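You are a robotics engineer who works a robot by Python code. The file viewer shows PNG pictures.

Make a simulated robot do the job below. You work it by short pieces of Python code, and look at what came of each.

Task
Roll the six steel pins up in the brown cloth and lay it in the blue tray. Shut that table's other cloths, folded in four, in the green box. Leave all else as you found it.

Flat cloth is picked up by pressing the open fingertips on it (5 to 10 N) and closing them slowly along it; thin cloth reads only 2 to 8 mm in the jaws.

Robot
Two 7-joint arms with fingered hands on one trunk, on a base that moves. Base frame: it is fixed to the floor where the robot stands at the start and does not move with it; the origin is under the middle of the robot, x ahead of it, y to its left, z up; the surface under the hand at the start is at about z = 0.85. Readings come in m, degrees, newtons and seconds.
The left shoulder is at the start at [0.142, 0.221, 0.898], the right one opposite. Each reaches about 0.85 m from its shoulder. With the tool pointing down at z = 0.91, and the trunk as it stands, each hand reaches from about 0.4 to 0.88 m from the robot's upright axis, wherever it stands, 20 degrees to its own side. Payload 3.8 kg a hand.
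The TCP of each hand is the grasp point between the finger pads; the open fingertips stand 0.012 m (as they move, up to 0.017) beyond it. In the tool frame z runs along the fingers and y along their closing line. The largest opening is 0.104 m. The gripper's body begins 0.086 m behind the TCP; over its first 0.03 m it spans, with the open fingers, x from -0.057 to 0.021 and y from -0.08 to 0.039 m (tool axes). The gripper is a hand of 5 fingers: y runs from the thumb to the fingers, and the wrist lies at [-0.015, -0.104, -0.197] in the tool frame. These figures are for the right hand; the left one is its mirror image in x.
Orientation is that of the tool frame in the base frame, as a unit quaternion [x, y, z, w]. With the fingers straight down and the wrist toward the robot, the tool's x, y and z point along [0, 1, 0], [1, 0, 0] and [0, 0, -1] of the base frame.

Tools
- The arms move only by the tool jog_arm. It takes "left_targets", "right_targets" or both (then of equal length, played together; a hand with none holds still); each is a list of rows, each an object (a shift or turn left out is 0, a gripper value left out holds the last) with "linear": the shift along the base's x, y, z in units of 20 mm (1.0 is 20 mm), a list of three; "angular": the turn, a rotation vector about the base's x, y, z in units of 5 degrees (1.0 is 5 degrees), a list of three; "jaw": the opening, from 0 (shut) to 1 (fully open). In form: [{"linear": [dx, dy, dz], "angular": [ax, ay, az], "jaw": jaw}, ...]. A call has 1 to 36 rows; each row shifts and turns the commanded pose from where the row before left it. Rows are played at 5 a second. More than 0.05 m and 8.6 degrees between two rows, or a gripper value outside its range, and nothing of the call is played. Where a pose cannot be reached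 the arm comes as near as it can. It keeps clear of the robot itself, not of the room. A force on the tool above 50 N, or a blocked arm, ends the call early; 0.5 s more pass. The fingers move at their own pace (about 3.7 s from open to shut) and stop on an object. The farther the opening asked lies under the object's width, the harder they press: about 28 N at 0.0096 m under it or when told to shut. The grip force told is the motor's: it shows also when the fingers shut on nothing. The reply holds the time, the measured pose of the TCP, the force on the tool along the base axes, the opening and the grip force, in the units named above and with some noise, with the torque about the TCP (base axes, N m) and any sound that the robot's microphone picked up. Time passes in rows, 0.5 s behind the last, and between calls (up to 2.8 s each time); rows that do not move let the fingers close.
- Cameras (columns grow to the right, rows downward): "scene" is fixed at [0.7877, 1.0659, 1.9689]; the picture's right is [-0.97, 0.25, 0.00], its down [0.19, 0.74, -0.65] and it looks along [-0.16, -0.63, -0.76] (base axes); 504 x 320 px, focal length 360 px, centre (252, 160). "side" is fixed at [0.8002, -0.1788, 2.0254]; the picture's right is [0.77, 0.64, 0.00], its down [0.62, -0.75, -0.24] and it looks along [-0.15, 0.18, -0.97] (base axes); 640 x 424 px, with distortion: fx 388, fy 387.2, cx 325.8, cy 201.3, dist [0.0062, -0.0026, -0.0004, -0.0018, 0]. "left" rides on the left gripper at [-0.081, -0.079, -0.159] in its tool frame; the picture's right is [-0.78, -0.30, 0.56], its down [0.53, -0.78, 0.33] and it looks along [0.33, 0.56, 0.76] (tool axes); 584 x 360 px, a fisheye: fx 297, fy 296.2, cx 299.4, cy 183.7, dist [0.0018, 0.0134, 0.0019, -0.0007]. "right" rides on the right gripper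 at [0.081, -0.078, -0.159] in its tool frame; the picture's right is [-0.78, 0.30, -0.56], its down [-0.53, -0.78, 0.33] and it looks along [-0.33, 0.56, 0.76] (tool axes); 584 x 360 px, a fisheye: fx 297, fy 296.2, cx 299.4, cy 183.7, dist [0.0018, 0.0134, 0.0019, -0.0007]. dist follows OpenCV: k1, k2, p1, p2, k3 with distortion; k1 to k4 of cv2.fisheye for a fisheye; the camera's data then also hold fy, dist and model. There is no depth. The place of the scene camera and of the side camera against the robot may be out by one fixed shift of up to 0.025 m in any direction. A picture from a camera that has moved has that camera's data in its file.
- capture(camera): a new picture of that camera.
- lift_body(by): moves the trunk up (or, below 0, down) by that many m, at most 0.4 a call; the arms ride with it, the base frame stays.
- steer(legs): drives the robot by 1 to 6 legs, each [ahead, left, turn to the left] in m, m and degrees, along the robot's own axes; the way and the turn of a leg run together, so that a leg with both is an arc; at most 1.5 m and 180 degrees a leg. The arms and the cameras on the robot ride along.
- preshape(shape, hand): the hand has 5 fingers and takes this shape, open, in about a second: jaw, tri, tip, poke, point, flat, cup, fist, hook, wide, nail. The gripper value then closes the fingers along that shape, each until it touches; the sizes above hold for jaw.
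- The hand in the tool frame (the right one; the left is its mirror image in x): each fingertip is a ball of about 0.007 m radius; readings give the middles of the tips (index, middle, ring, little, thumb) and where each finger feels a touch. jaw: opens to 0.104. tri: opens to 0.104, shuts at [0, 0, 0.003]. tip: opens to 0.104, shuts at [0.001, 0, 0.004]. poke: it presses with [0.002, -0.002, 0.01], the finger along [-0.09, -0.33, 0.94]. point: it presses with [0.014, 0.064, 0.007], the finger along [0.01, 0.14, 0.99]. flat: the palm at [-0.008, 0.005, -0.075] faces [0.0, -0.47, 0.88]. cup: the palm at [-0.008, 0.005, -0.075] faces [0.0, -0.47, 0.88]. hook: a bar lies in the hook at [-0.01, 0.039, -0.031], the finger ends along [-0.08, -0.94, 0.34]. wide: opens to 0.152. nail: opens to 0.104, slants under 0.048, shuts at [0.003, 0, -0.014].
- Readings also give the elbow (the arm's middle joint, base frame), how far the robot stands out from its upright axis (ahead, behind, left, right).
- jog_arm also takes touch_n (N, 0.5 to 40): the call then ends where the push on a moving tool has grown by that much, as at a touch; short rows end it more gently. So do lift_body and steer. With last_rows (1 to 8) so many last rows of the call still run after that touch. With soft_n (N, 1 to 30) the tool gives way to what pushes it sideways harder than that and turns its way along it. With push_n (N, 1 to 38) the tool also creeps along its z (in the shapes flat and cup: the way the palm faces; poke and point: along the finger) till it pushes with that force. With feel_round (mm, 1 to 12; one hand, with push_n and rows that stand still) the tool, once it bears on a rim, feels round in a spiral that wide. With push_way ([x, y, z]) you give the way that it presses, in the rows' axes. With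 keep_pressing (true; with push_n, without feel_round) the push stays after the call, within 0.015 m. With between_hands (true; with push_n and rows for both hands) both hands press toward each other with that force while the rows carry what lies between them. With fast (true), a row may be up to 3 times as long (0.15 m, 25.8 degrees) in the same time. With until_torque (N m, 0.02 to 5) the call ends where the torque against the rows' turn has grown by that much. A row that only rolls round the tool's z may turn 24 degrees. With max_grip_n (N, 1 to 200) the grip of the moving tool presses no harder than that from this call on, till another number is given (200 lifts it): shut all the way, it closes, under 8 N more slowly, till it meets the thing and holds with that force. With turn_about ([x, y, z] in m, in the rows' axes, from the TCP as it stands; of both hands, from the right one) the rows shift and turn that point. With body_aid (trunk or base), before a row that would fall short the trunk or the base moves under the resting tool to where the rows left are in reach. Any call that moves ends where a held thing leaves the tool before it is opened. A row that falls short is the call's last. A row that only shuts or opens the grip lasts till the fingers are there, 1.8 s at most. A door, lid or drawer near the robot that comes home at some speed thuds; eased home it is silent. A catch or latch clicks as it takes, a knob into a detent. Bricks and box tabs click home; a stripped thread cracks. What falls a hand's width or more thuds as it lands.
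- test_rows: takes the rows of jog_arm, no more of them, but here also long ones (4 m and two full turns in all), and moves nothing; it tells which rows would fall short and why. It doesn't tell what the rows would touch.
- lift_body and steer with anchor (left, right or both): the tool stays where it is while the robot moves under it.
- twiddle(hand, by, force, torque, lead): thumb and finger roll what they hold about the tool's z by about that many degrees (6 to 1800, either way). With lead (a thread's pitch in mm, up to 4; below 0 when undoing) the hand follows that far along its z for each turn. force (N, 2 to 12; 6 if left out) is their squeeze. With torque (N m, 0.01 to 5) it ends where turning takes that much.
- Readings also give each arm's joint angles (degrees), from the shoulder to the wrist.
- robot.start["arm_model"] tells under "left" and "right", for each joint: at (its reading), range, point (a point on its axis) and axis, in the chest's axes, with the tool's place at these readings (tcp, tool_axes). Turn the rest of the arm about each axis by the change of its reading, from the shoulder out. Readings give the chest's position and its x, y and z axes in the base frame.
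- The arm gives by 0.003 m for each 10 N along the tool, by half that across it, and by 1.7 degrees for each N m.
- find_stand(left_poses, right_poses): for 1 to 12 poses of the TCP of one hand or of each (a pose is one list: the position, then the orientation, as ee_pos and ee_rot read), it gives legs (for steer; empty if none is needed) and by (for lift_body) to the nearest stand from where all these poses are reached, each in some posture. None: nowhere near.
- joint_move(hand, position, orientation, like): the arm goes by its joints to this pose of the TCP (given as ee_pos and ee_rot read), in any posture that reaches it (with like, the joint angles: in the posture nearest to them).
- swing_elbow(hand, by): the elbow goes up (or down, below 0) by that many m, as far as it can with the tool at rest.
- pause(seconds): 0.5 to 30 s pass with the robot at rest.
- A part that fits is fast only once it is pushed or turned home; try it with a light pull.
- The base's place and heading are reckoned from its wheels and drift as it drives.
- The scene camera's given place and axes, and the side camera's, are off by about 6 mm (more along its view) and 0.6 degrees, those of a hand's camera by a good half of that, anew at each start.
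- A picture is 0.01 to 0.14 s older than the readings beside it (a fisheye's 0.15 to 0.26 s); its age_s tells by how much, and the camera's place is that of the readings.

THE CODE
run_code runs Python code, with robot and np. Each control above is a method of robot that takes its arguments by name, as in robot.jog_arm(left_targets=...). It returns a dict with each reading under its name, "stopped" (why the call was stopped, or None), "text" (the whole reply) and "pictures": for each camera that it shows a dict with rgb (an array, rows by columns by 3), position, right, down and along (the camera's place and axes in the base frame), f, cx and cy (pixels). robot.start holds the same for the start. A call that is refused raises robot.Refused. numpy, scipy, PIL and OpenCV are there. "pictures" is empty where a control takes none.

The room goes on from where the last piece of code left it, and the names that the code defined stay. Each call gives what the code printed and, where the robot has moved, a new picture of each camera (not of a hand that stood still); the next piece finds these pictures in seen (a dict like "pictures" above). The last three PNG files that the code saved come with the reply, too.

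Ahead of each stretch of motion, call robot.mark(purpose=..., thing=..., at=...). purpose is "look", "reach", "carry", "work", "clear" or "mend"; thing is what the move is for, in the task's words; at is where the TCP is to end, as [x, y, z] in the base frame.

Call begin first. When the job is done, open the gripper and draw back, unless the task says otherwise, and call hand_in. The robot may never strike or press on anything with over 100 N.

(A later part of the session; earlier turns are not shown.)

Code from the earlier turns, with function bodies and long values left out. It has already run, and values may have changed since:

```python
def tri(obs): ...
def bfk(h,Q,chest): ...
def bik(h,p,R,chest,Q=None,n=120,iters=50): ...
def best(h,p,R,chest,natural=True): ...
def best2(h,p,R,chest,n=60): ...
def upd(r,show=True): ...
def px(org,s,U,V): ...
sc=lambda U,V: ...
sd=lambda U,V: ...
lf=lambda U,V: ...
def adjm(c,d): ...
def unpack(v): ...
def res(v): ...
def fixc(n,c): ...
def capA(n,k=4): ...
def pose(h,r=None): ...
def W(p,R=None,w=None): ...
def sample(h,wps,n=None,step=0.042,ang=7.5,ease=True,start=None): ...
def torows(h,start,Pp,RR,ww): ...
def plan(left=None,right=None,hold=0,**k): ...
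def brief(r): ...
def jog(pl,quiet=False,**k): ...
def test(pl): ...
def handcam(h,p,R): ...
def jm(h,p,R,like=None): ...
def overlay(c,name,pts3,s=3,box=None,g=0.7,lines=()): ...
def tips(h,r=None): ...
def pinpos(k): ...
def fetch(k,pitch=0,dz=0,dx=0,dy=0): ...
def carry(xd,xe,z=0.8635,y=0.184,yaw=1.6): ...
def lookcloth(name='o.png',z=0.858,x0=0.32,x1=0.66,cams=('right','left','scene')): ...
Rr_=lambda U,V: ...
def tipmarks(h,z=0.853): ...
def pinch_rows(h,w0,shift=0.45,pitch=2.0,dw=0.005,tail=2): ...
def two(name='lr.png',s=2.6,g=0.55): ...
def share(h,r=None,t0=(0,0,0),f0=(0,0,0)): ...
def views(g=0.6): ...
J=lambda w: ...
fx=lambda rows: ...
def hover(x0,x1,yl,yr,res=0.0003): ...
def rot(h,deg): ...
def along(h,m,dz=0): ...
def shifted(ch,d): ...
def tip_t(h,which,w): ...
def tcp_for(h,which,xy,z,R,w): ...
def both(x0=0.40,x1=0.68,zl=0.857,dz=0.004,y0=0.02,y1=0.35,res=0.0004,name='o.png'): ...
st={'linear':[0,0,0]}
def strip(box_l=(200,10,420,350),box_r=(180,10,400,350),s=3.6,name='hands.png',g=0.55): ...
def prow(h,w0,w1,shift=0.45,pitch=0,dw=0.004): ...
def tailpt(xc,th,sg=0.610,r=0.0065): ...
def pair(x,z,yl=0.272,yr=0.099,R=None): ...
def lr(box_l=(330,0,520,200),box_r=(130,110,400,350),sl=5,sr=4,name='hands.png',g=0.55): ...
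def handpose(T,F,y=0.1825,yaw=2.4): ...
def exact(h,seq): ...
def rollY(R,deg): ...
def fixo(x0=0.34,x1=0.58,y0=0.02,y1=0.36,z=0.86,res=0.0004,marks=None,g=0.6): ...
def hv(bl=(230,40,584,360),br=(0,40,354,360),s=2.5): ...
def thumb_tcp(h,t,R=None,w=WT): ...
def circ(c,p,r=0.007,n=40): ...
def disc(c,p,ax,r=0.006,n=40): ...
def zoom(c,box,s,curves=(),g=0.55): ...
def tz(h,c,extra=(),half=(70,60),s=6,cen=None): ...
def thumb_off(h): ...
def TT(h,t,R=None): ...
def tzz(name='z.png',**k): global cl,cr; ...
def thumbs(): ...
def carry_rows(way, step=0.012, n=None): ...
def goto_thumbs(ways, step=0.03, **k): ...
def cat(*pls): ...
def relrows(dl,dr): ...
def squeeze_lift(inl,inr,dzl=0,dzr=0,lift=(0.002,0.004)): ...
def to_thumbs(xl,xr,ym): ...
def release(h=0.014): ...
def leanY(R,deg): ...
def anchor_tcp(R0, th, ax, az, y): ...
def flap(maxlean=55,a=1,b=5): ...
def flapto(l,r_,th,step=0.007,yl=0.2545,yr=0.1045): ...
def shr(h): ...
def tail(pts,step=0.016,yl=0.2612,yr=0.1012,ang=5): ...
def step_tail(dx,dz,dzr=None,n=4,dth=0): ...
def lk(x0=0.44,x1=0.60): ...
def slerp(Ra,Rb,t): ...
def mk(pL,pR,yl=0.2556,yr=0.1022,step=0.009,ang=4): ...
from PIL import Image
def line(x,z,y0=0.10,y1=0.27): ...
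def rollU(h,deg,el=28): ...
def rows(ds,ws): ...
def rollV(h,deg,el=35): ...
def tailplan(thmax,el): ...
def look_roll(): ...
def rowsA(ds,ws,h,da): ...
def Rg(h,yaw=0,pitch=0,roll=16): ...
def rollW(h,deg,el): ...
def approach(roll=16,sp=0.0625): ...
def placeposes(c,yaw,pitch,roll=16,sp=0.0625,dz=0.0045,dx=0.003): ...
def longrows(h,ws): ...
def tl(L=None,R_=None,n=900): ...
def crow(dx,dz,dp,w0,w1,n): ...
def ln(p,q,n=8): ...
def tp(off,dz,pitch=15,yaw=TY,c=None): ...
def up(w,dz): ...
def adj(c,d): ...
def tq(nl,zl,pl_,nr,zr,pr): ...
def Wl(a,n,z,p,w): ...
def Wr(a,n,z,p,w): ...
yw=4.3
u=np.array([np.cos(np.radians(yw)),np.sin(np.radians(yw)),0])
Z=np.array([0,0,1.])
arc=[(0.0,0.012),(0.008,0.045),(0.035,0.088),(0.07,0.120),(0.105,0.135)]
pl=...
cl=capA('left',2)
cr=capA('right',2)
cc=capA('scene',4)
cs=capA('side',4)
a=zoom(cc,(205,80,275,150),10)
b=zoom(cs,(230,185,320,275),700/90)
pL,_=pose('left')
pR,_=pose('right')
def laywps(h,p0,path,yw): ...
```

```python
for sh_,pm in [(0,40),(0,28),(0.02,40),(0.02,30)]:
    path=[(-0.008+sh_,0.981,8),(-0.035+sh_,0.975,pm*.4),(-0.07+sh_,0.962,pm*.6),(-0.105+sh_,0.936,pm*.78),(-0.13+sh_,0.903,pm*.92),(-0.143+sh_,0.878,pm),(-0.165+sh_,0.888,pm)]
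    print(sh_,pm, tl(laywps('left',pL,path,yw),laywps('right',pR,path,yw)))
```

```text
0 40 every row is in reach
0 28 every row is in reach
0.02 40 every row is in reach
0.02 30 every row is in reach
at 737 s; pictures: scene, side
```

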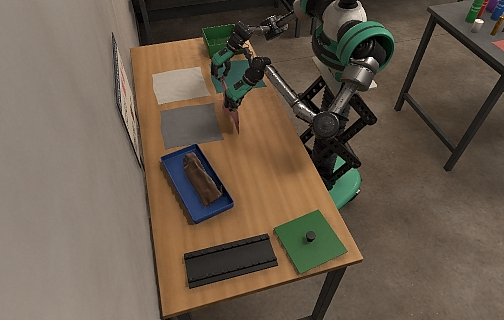

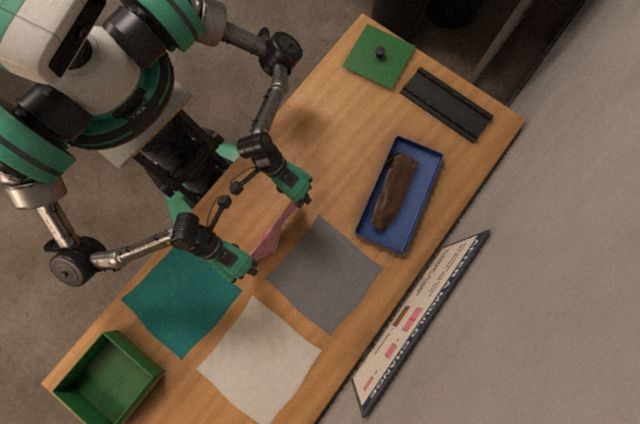

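```python
pm=35
path=[(-0.006,0.981,8),(-0.035,0.975,pm*.42),(-0.07,0.962,pm*.62),(-0.105,0.936,pm*.8),(-0.13,0.903,pm*.93),(-0.141,0.876,pm)]
pl=plan(left=laywps('left',pL,path,yw),right=laywps('right',pR,path,yw),step=0.016)
print(len(pl['left_targets']))
robot.mark(purpose='work',thing='pink cloth',at=[0.44,-0.032,0.876])
r=jog(pl)
def look(g=0.65,s=1.6):
    cl=capA('left',2); cr=capA('right',2)
    a=np.hstack([cl['rgb'],cr['rgb']]).astype(float)
    a=(255*(a/255)**g).clip(0,255).astype(np.uint8)
    Image.fromarray(a).resize((int(a.shape[1]*s),int(a.shape[0]*s)),Image.LANCZOS).save('hands.png')
    return cl,cr
cl,cr=look()
fixo(0.36,0.66,-0.32,0.04,0.855,0.0005)
```

```text
14
t=740.2 stopped=None
 left pos [ 0.4393 -0.0315  0.8754] F [0.3, -2.7, 0.7] w 0.0058 g 15.2 q [ 18  46 -82 129 -52 -85  93] el [0.18 0.29 1.03]
 right pos [ 0.4543 -0.2435  0.8807] F [0.9, 3.2, 0.3] w 0.0073 g 14.8 q [ -6  53 -54 133 -53 -60  88] el [ 0.11 -0.56  1.05]
  | left joints allow a turn about the tool's z of: [330.0, -90.0]
  | right joints allow a turn about the tool's z of: [100.0, -310.0]
at 741 s; pictures: scene, right, left, side, hands.png, fo.png
```

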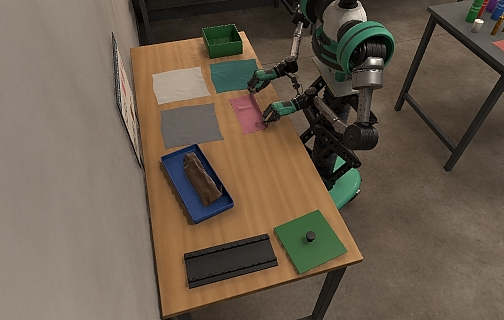

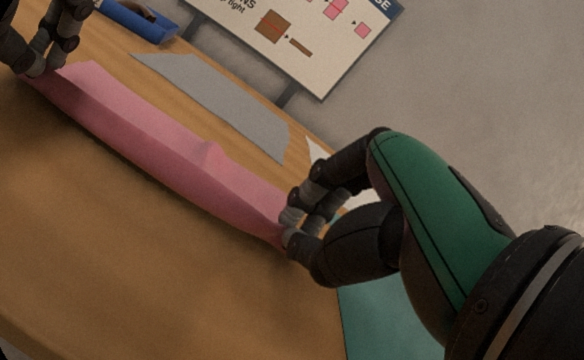

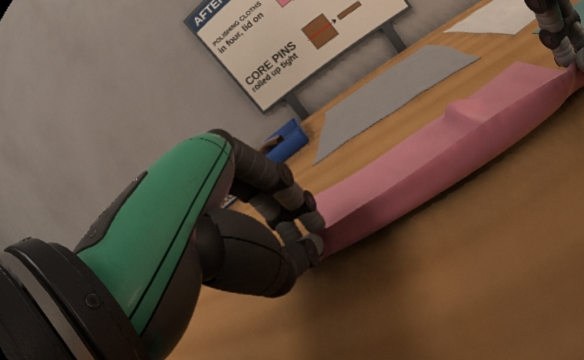

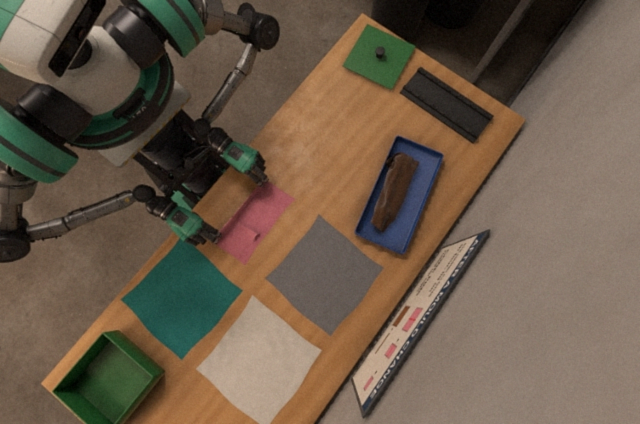

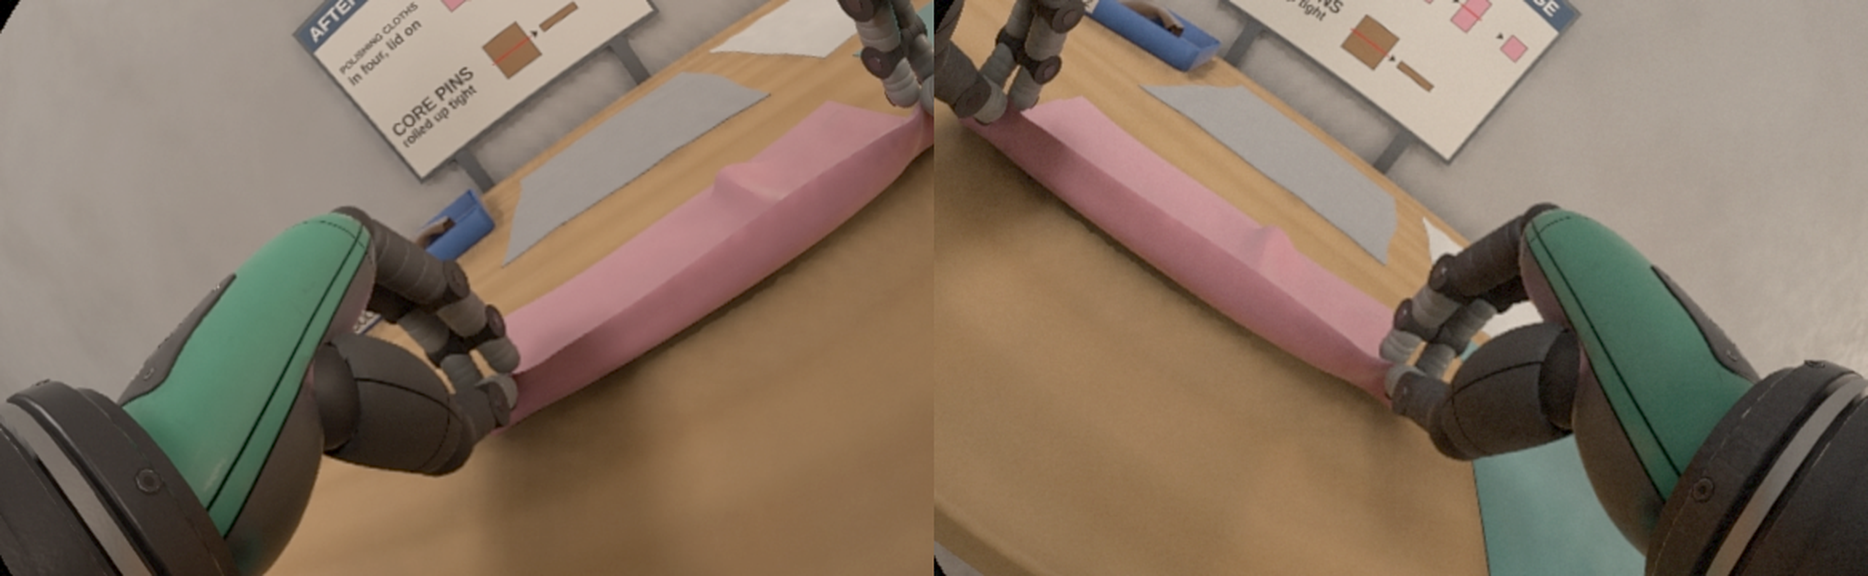

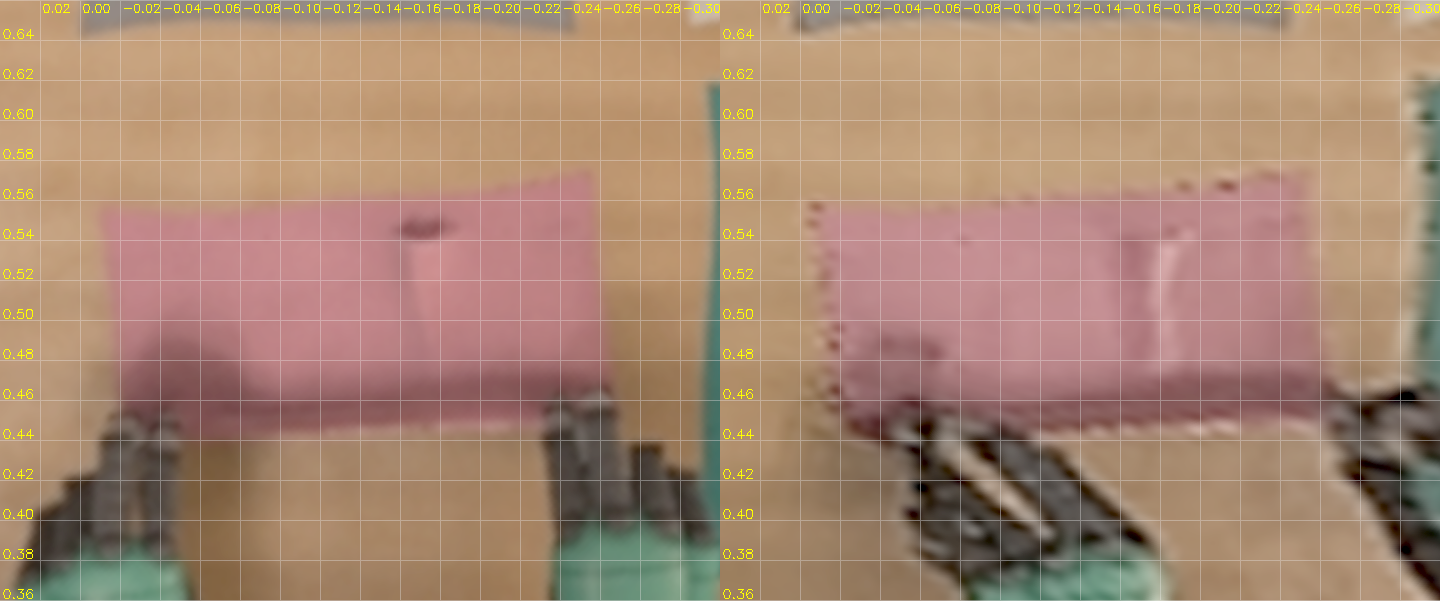

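```python
pL,_=pose('left'); pR,_=pose('right')
Lw=[W(pL-u*0.012+Z*0.003,Rg('left',yw,35,0),0.03),W(pL-u*0.022+Z*0.03,Rg('left',yw,30,0),0.035),W([0.44,0.02,0.94],Rg('left',yw,18,0),0.035),W([0.50,0.07,0.96],Rg('left',0,8,0),0.035)]
Rw=[W(pR-u*0.012+Z*0.003,Rg('right',yw,35,0),0.03),W(pR-u*0.022+Z*0.03,Rg('right',yw+4,30,0),0.035),W([0.46,-0.215,0.945],Rg('right',40,14,0),0.04),W([0.503,-0.135,0.925],Rg('right',94.3,0.8,0),0.045)]
print(tl(Lw,Rw+[W([0.503,-0.135,0.866],Rg('right',94.3,0.8,0)),W([0.503,-0.135,1.0],Rg('right',94.3,0.8,0)),W([0.49,-0.4,1.08],Rg('right',50,0,0)),W([0.45,-0.70,1.08],Rg('right',2,0,0)),W([0.45,-0.70,0.98],Rg('right',2,0,0)),W([0.555,-0.70,0.89],Rg('right',2,0,0))]))
print(tl(None,Rw+[W([0.503,-0.135,0.866],Rg('right',94.3,0.8,0)),W([0.503,-0.135,1.0],Rg('right',94.3,0.8,0)),W([0.49,-0.4,1.08],Rg('right',92,0,0)),W([0.516,-0.76,1.08],Rg('right',92,0,0)),W([0.516,-0.76,0.98],Rg('right',92,0,0)),W([0.516,-0.665,0.89],Rg('right',92,0,0))]))
```

```text
Traceback (most recent call last):
  File "code315", line 5, in <module>
    print(tl(Lw,Rw+[W([0.503,-0.135,0.866],Rg('right',94.3,0.8,0)),W([0.503,-0.135,1.0],Rg('right',94.3,0.8,0)),W([0.49,-0.4,1.08],Rg('right',50,0,0)),W([0.45,-0.70,1.08],Rg('right',2,0,0)),W([0.45,-0.70,0.98],Rg('right',2,0,0)),W([0.555,-0.70,0.89],Rg('right',2,0,0))]))
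          ~~^^^^^^^^^^^^^^^^^^^^^^^^^^^^^^^^^^^^^^^^^^^^^^^^^^^^^^^^^^^^^^^^^^^^^^^^^^^^^^^^^^^^^^^^^^^^^^^^^^^^^^^^^^^^^^^^^^^^^^^^^^^^^^^^^^^^^^^^^^^^^^^^^^^^^^^^^^^^^^^^^^^^^^^^^^^^^^^^^^^^^^^^^^^^^^^^^^^^^^^^^^^^^^^^^^^^^^^^^^^^^^^^^^^^^^^^^^^^^^^^^^^^^^^^^^^^^^^^^^
  File "code275", line 12, in tl
    t=robot.test_rows(**k)['text']
      ~~~~~~~~~~~~~~~^^^^^
Refused: give rows for one hand, or as many for the one as for the other
at 741 s; pictures: none, as the robot has not moved
```

```python
print(tl(Lw,None))
print(tl(None,Rw+[W([0.503,-0.135,0.866],Rg('right',94.3,0.8,0)),W([0.503,-0.135,1.0],Rg('right',94.3,0.8,0)),W([0.49,-0.4,1.08],Rg('right',50,0,0)),W([0.45,-0.70,1.08],Rg('right',2,0,0)),W([0.45,-0.70,0.98],Rg('right',2,0,0)),W([0.555,-0.70,0.89],Rg('right',2,0,0))]))
print(tl(None,Rw+[W([0.503,-0.135,0.866],Rg('right',94.3,0.8,0)),W([0.503,-0.135,1.0],Rg('right',94.3,0.8,0)),W([0.49,-0.4,1.08],Rg('right',92,0,0)),W([0.516,-0.76,1.08],Rg('right',92,0,0)),W([0.516,-0.76,0.98],Rg('right',92,0,0)),W([0.516,-0.665,0.89],Rg('right',92,0,0))]))
```

```text
left hand would fall short: row 3, 4 (row 3: joint 4 at its end (1 is at the shoulder); short by 0.034 m and 6.0 degrees; another posture of the arm reaches the last pose; with body_aid the robot looks for a place from which the rows are in reach)
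right hand would fall short: row 3 (row 3: joint 4 at its end (1 is at the shoulder); short by 0.043 m and 28.0 degrees; another posture of the arm reaches the last pose; with body_aid the robot looks for a place from which the rows are in reach)
right hand would fall short: row 3, 8, 9, 10 (row 3: joint 4 at its end (1 is at the shoulder); short by 0.043 m and 28.0 degrees; another posture of the arm reaches the last pose; with body_aid the robot looks for a place from which the rows are in reach)
at 741 s; pictures: scene, side
```

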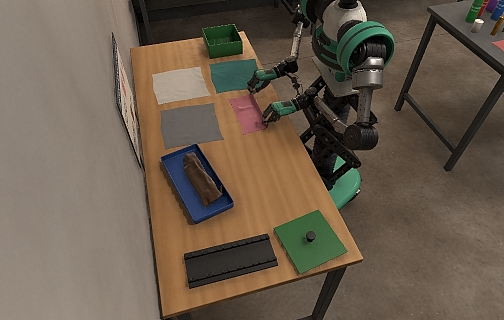

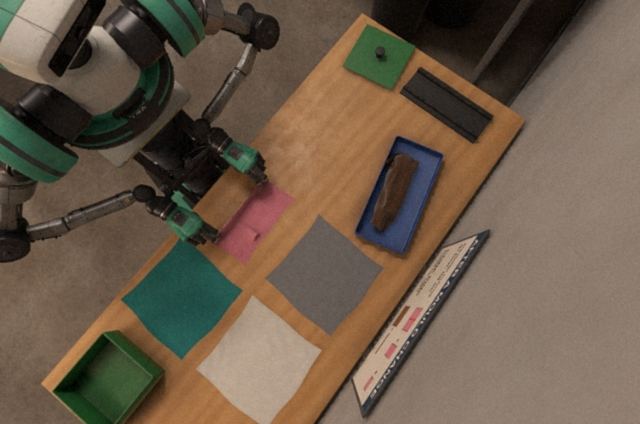

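```python
Lw=[W(pL-u*0.012+Z*0.003,Rg('left',yw,35,0),0.03),W(pL-u*0.014+Z*0.028,Rg('left',yw,26,0),0.035),W([0.48,-0.01,0.925],Rg('left',yw,12,0),0.035),W([0.57,0.04,0.95],Rg('left',0,4,0),0.035)]
Rw=[W(pR-u*0.012+Z*0.003,Rg('right',yw,35,0),0.03),W(pR-u*0.014+Z*0.028,Rg('right',yw+2,26,0),0.035),W([0.49,-0.20,0.925],Rg('right',35,8,0),0.04),W([0.503,-0.135,0.925],Rg('right',94.3,0.8,0),0.045)]
print(tl(Lw,None))
print(tl(None,Rw+[W([0.503,-0.135,0.866],Rg('right',94.3,0.8,0)),W([0.503,-0.135,1.0],Rg('right',94.3,0.8,0)),W([0.52,-0.4,1.06],Rg('right',50,0,0)),W([0.47,-0.70,1.08],Rg('right',2,0,0)),W([0.45,-0.70,0.98],Rg('right',2,0,0)),W([0.555,-0.70,0.89],Rg('right',2,0,0))]))
```

```text
every row is in reach
every row is in reach
at 741 s; pictures: scene, side
```

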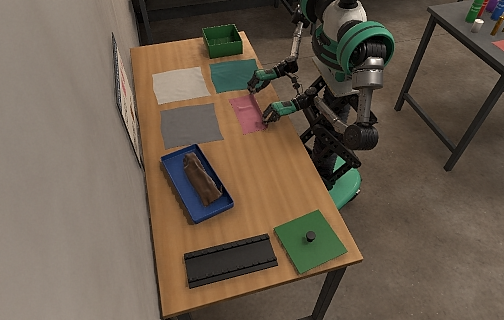

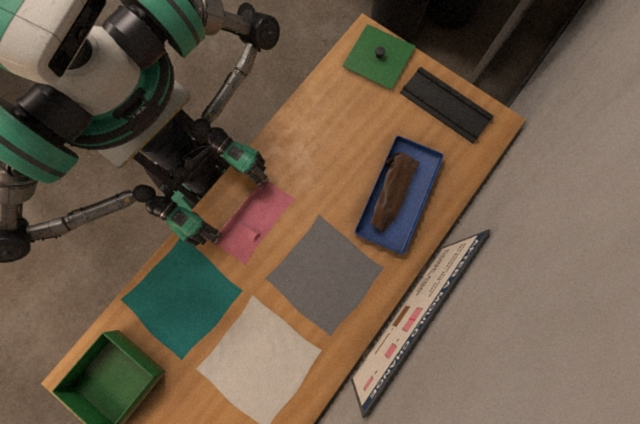

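```python
robot.mark(purpose='clear',thing='pink cloth',at=[0.503,-0.135,0.925])
op=[{'jaw':0.03/0.104}]
r=jog(dict(left_targets=op,right_targets=op))
cl,cr=look()
```

```text
t=742.0 stopped=None
 left pos [ 0.44   -0.0314  0.8754] F [0.4, -0.2, 0.2] w 0.0293 g 0.1 q [ 18  46 -82 129 -51 -85  93] el [0.18 0.29 1.03]
 right pos [ 0.4548 -0.2441  0.8811] F [1.1, 0.6, 0.4] w 0.0304 g 0.0 q [ -6  53 -54 133 -53 -60  88] el [ 0.11 -0.56  1.05]
  | left_mean force: [0.3, -0.92, 0.47]
  | right_mean force: [1.05, 1.49, 0.24]
  | left joints allow a turn about the tool's z of: [330.0, -90.0]
  | right joints allow a turn about the tool's z of: [100.0, -310.0]
at 742 s; pictures: scene, right, left, side, hands.png
```

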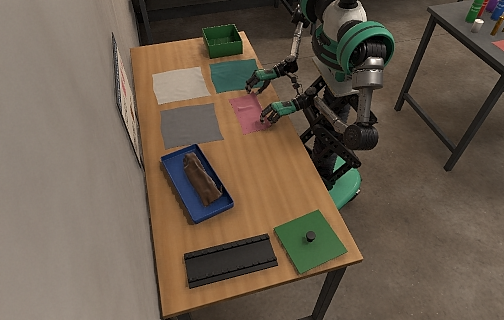

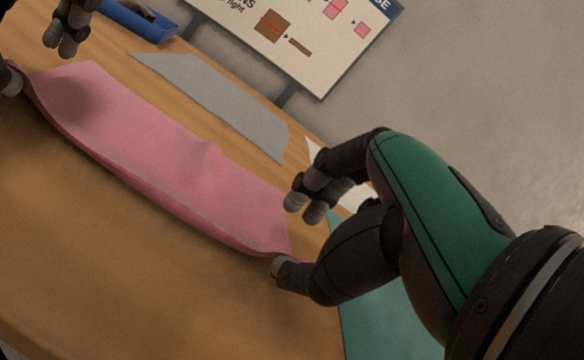

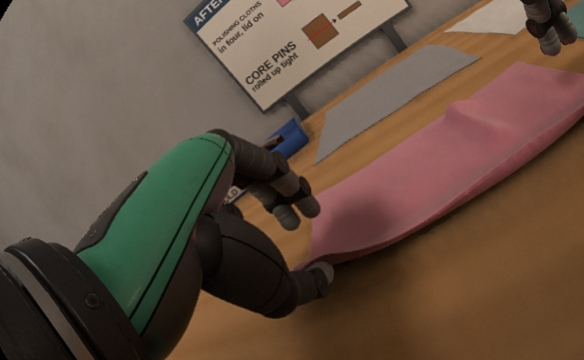

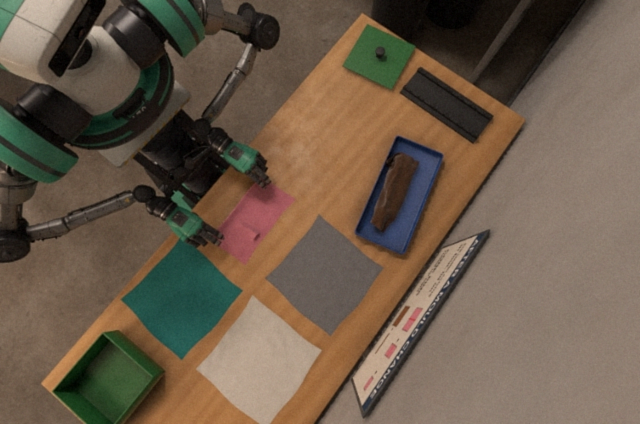

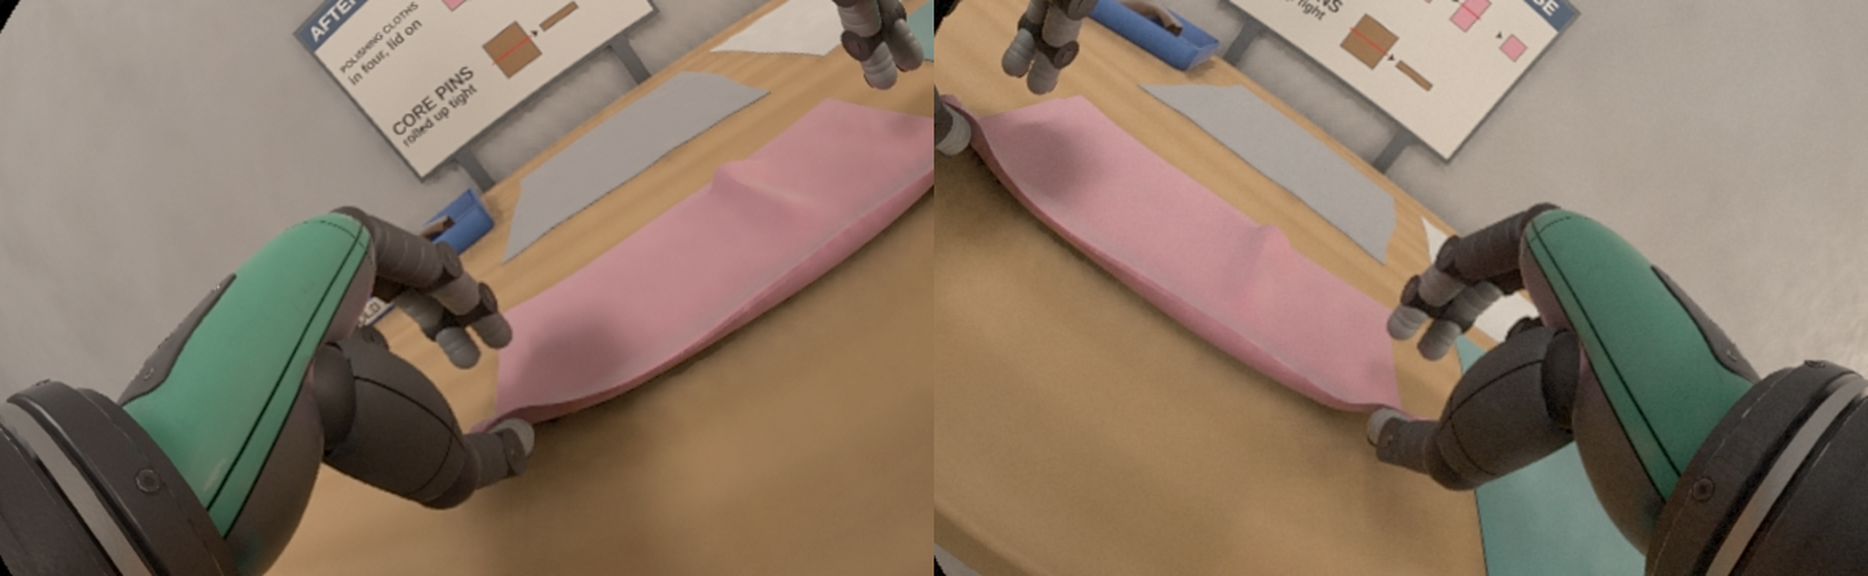

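```python
Lw=[W(pL-u*0.020+Z*0.001,Rg('left',yw,33,0),0.03),W(pL-u*0.022+Z*0.026,Rg('left',yw,24,0),0.035),W([0.48,-0.01,0.925],Rg('left',yw,12,0),0.035),W([0.57,0.04,0.95],Rg('left',0,4,0),0.035)]
Rw=[W(pR-u*0.020+Z*0.001,Rg('right',yw,33,0),0.03),W(pR-u*0.022+Z*0.026,Rg('right',yw+2,24,0),0.035),W([0.49,-0.20,0.925],Rg('right',35,8,0),0.04),W([0.503,-0.135,0.925],Rg('right',94.3,0.8,0),0.045)]
t=tl(Lw,Rw); print(t)
if t.startswith('every'):
    pl=plan(left=Lw,right=Rw,step=0.02); print(len(pl['left_targets']))
    print(np.round(np.cumsum([x['linear'] for x in pl['right_targets']],0)*0.02,3)[:8])
    print(np.round(np.cumsum([x['linear'] for x in pl['left_targets']],0)*0.02,3)[:8])
```

```text
every row is in reach
17
[[-0.014 -0.001  0.   ]
 [-0.022 -0.001  0.007]
 [-0.022 -0.001  0.026]
 [-0.015  0.004  0.033]
 [ 0.001  0.014  0.038]
 [ 0.018  0.026  0.042]
 [ 0.032  0.039  0.044]
 [ 0.036  0.048  0.044]]
[[-0.011 -0.001  0.   ]
 [-0.021 -0.002  0.001]
 [-0.022 -0.002  0.016]
 [-0.022 -0.002  0.029]
 [-0.015  0.001  0.035]
 [-0.001  0.006  0.04 ]
 [ 0.015  0.012  0.044]
 [ 0.031  0.018  0.047]]
at 742 s; pictures: scene, side
```

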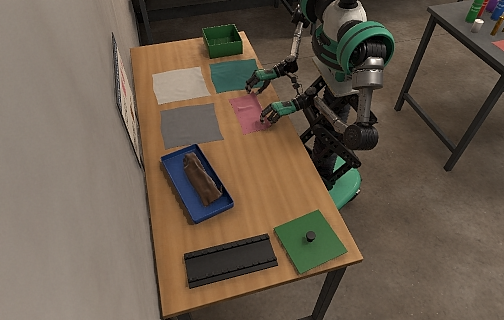

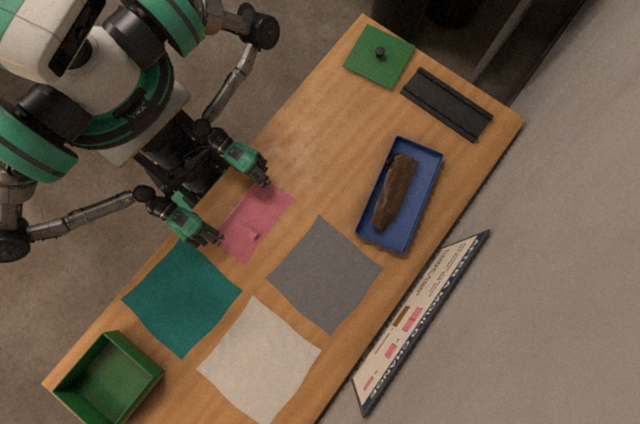

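```python
r=jog(pl)
cl,cr=look()
fixo(0.36,0.66,-0.32,0.04,0.855,0.0005)
both(0.38,0.64,0.853,0.005,-0.30,0.02,0.0005)
```

```text
t=743.5 stopped=None
 left pos [ 0.4179 -0.0325  0.9046] F [0.4, 0.2, 0.6] w 0.0340 g 0.0 q [ 19  47 -77 140 -35 -90  83] el [0.19 0.29 1.04]
 right pos [ 0.4372 -0.2418  0.9095] F [0.7, 0.9, 0.3] w 0.0394 g 0.0 q [ -1  59 -50 144 -24 -63  71] el [ 0.13 -0.58  1.08]
  | right hand out of reach, approached as far as the arm can: row 4 (row 4: joint 4 at its end (1 is at the shoulder); short by 0.006 m and 4.0 degrees)
  | left joints allow a turn about the tool's z of: [30.0, -70.0]
  | right joints allow a turn about the tool's z of: [90.0, -310.0]
at 743 s; pictures: scene, right, left, side, hands.png, fo.png, o.png
```

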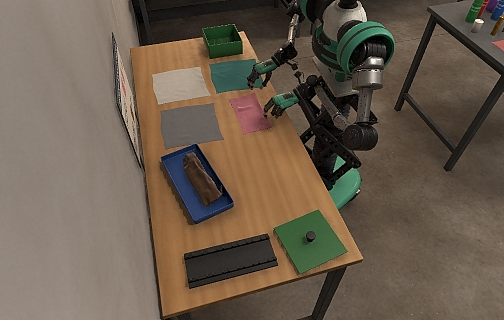

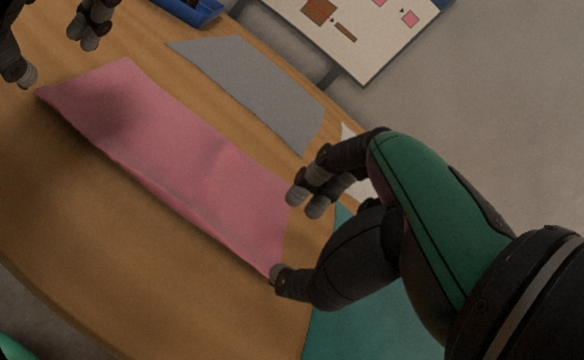

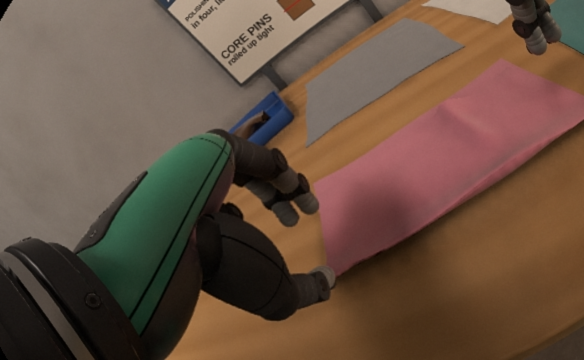

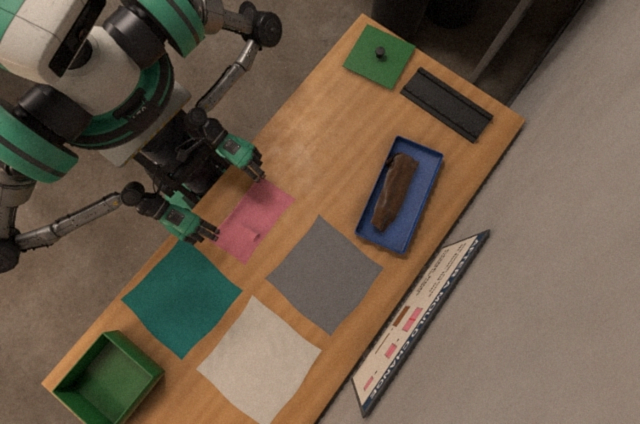

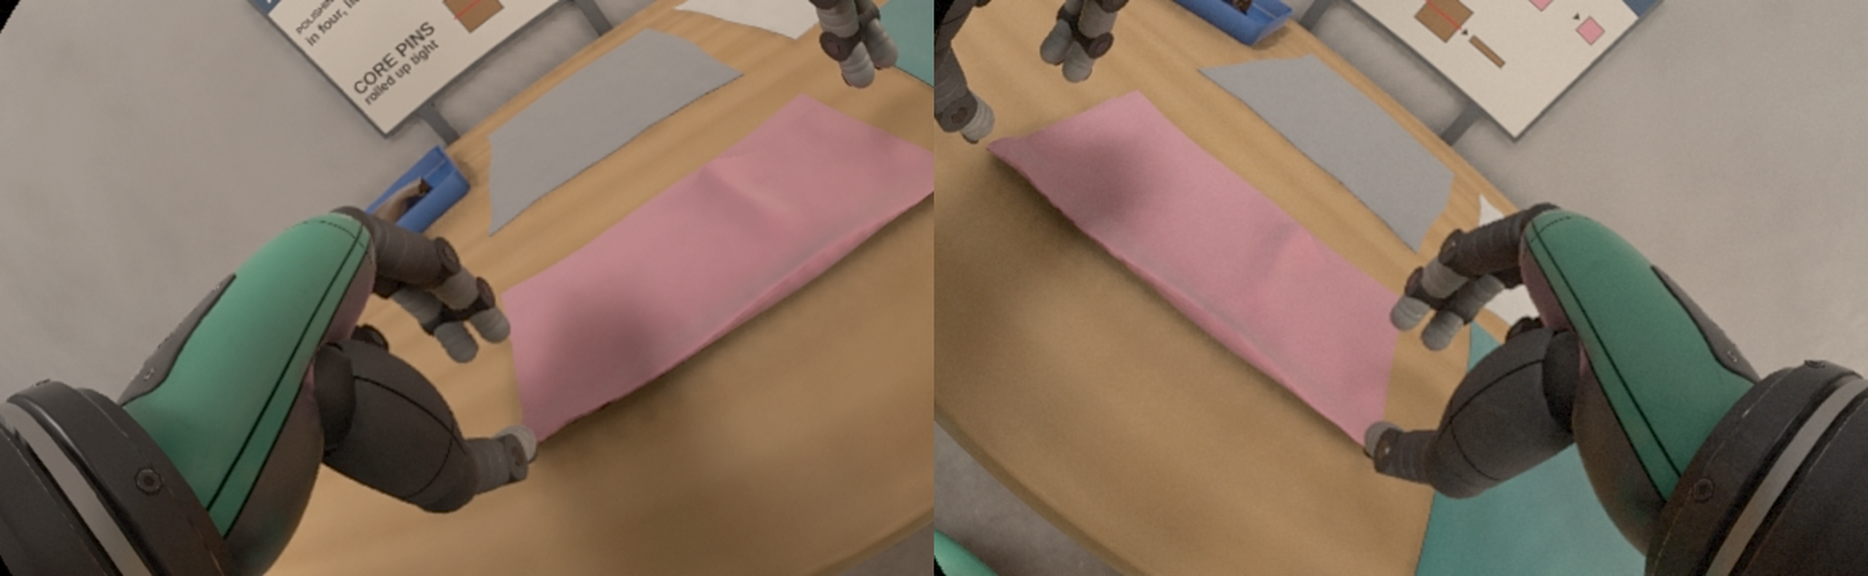

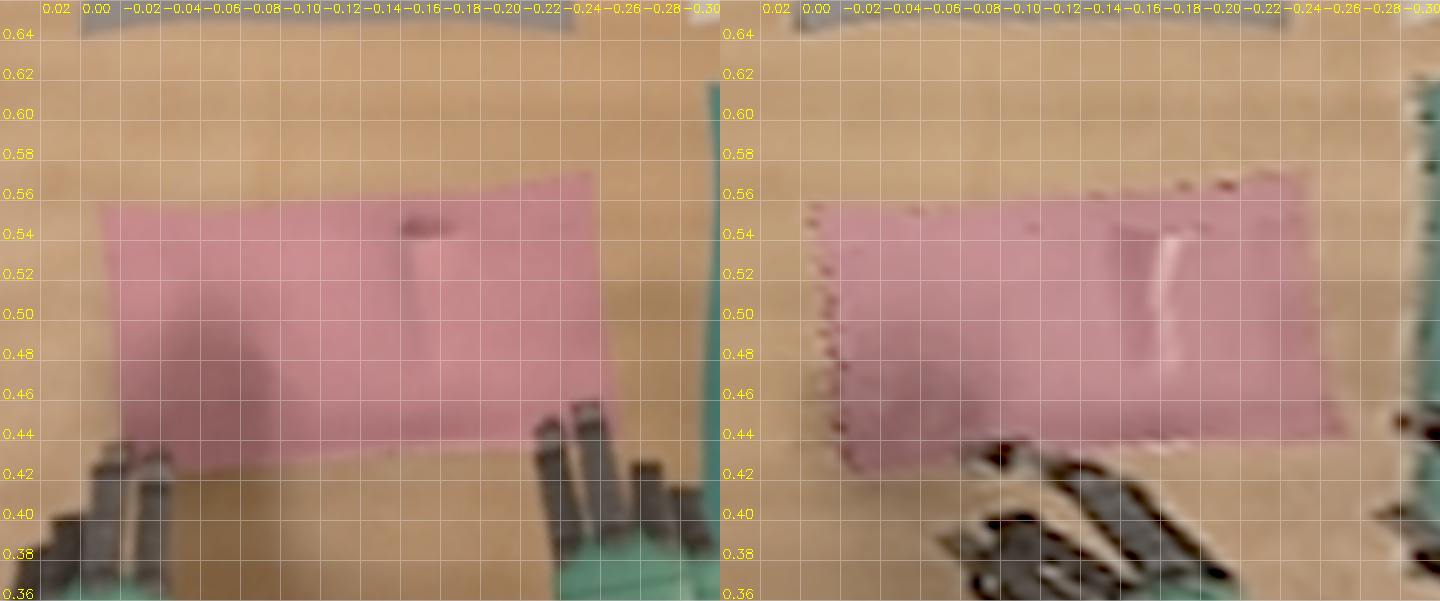

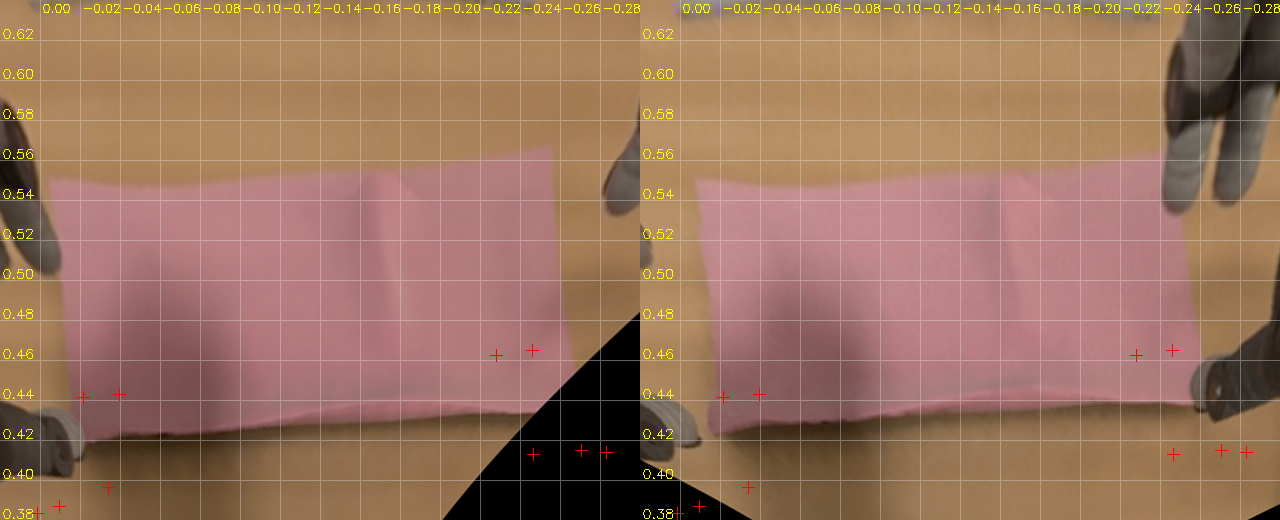

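```python
Lw=[W([0.48,-0.01,0.925],Rg('left',yw,12,0),0.035),W([0.57,0.04,0.95],Rg('left',0,4,0),0.035)]
Rw=[W([0.49,-0.215,0.912],Rg('right',18,14,0),0.04),W([0.51,-0.17,0.912],Rg('right',55,3,0),0.04),W([0.494,-0.135,0.90],Rg('right',94.3,0.8,0),0.045)]
pl=plan(left=Lw,right=Rw,step=0.03); print(len(pl['left_targets']))
t=robot.test_rows(**pl)['text']; print(t)
if 'fall short' not in t:
    robot.mark(purpose='reach',thing='pink cloth',at=[0.494,-0.135,0.868])
    r=jog(pl)
    cl,cr=look()
    both(0.38,0.64,0.853,0.005,-0.30,0.02,0.0005)
```

```text
14
every row is in reach
left fingertips at the last pose, as now bent (base frame): [[0.596, 0.031, 0.947], [0.596, 0.049, 0.947], [0.56, 0.065, 1.003], [0.558, 0.077, 1.01], [0.546, 0.04, 0.944]]
right fingertips at the last pose, as now bent (base frame): [[0.484, -0.109, 0.896], [0.502, -0.108, 0.896], [0.52, -0.141, 0.954], [0.532, -0.142, 0.961], [0.497, -0.163, 0.896]]
t=746.7 stopped=None
 left pos [0.5701 0.0397 0.9494] F [0.1, -0.1, 0.2] w 0.0340 g 0.0 q [ 38  51 -50 123  26 -78  57] el [0.25 0.31 1.1 ]
 right pos [ 0.4946 -0.1348  0.8994] F [0.4, 0.4, 0.4] w 0.0435 g 0.1 q [ 49  37 -63 103  82 -65 -43] el [ 0.31 -0.5   1.09]
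  | left joints allow a turn about the tool's z of: [220.0, -50.0]
  | right joints allow a turn about the tool's z of: [130.0, -150.0]
at 747 s; pictures: scene, right, left, side, hands.png, o.png
```

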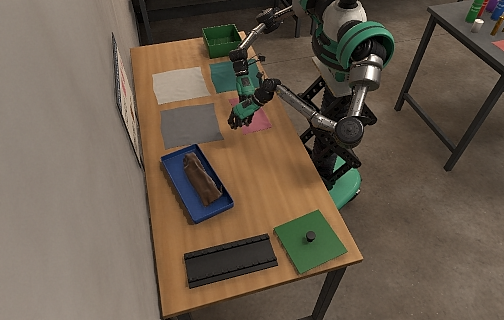

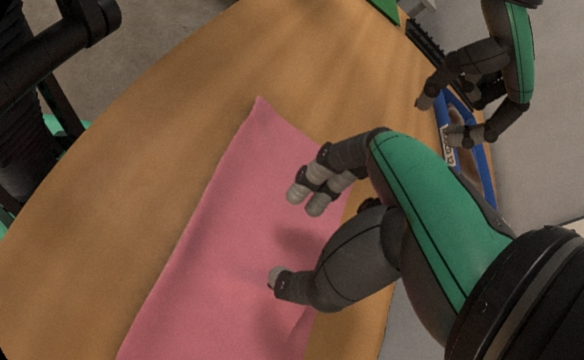

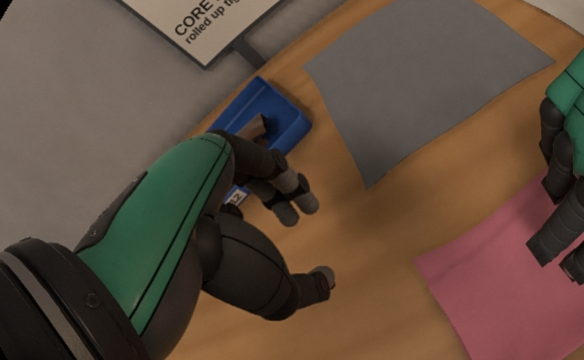

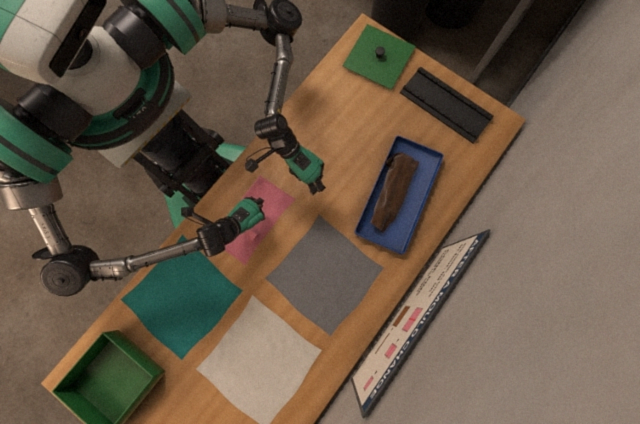

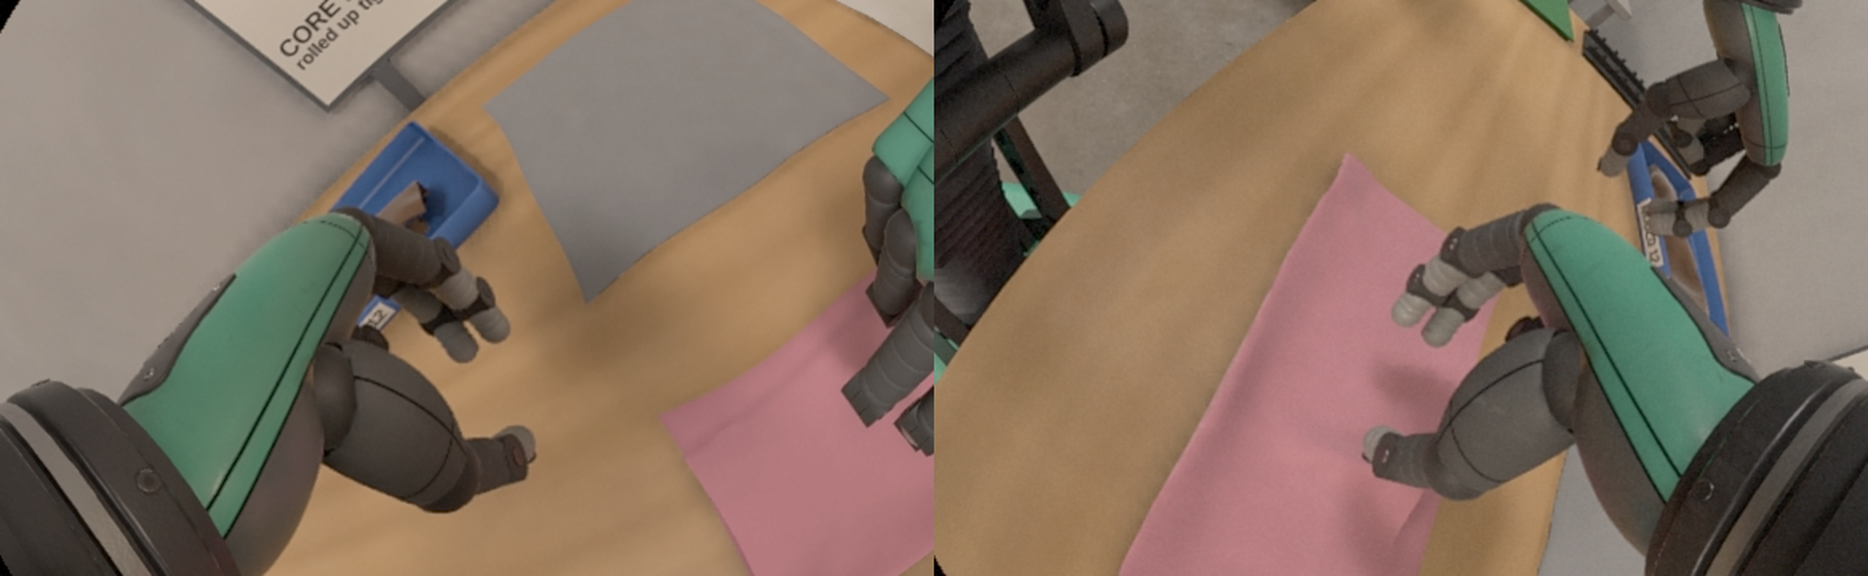

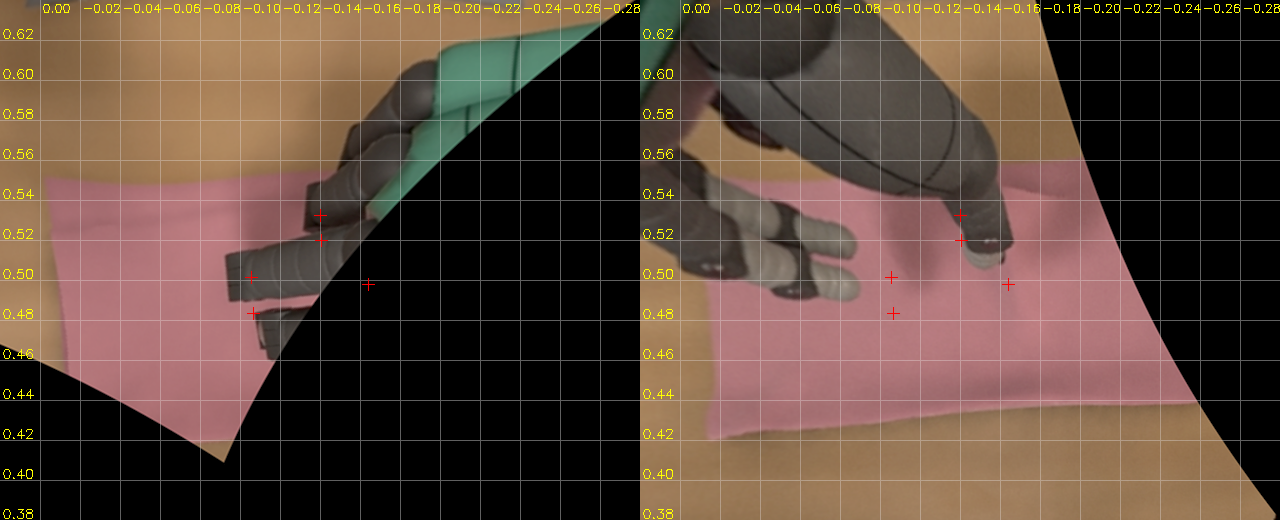

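```python
pl=plan(right=[W([0.484,-0.141,0.880],Rg('right',94.3,0.8,0),0.04),W([0.484,-0.141,0.869],Rg('right',94.3,0.8,0),0.04)])
r=jog(pl)
robot.mark(purpose='work',thing='pink cloth',at=[0.502,-0.14,0.866])
r=jog(dict(right_targets=[st]*3+[{'linear':list(u*0.0045/0.02)}]*4),push_n=2.5)
cl,cr=look()
both(0.38,0.64,0.853,0.005,-0.30,0.02,0.0005)
fixo(0.36,0.66,-0.32,0.04,0.855,0.0005)
```

```text
t=747.8 stopped=None
 left pos [0.5702 0.04   0.9492] F [0.4, -0.3, 0.2] w 0.0340 g 0.1 q [ 38  51 -50 123  26 -77  57] el [0.25 0.31 1.1 ]
 right pos [ 0.4838 -0.1415  0.8692] F [0.4, 0.5, 0.2] w 0.0409 g 0.0 q [ 47  39 -65 103  81 -61 -45] el [ 0.3  -0.51  1.08]
  | right joints allow a turn about the tool's z of: [150.0, -150.0]
t=749.7 stopped=None
 left pos [0.5698 0.04   0.9492] F [0.3, -0.2, 0.3] w 0.0340 g 0.1 q [ 38  51 -50 123  26 -77  57] el [0.25 0.31 1.1 ]
 right pos [ 0.5016 -0.1398  0.8665] F [-0.3, 0.4, 3.3] w 0.0398 g 0.0 q [ 48  37 -65  98  82 -62 -47] el [ 0.31 -0.5   1.08]
  | right joints allow a turn about the tool's z of: [140.0, -140.0]
at 750 s; pictures: scene, right, side, hands.png, o.png, fo.png
```

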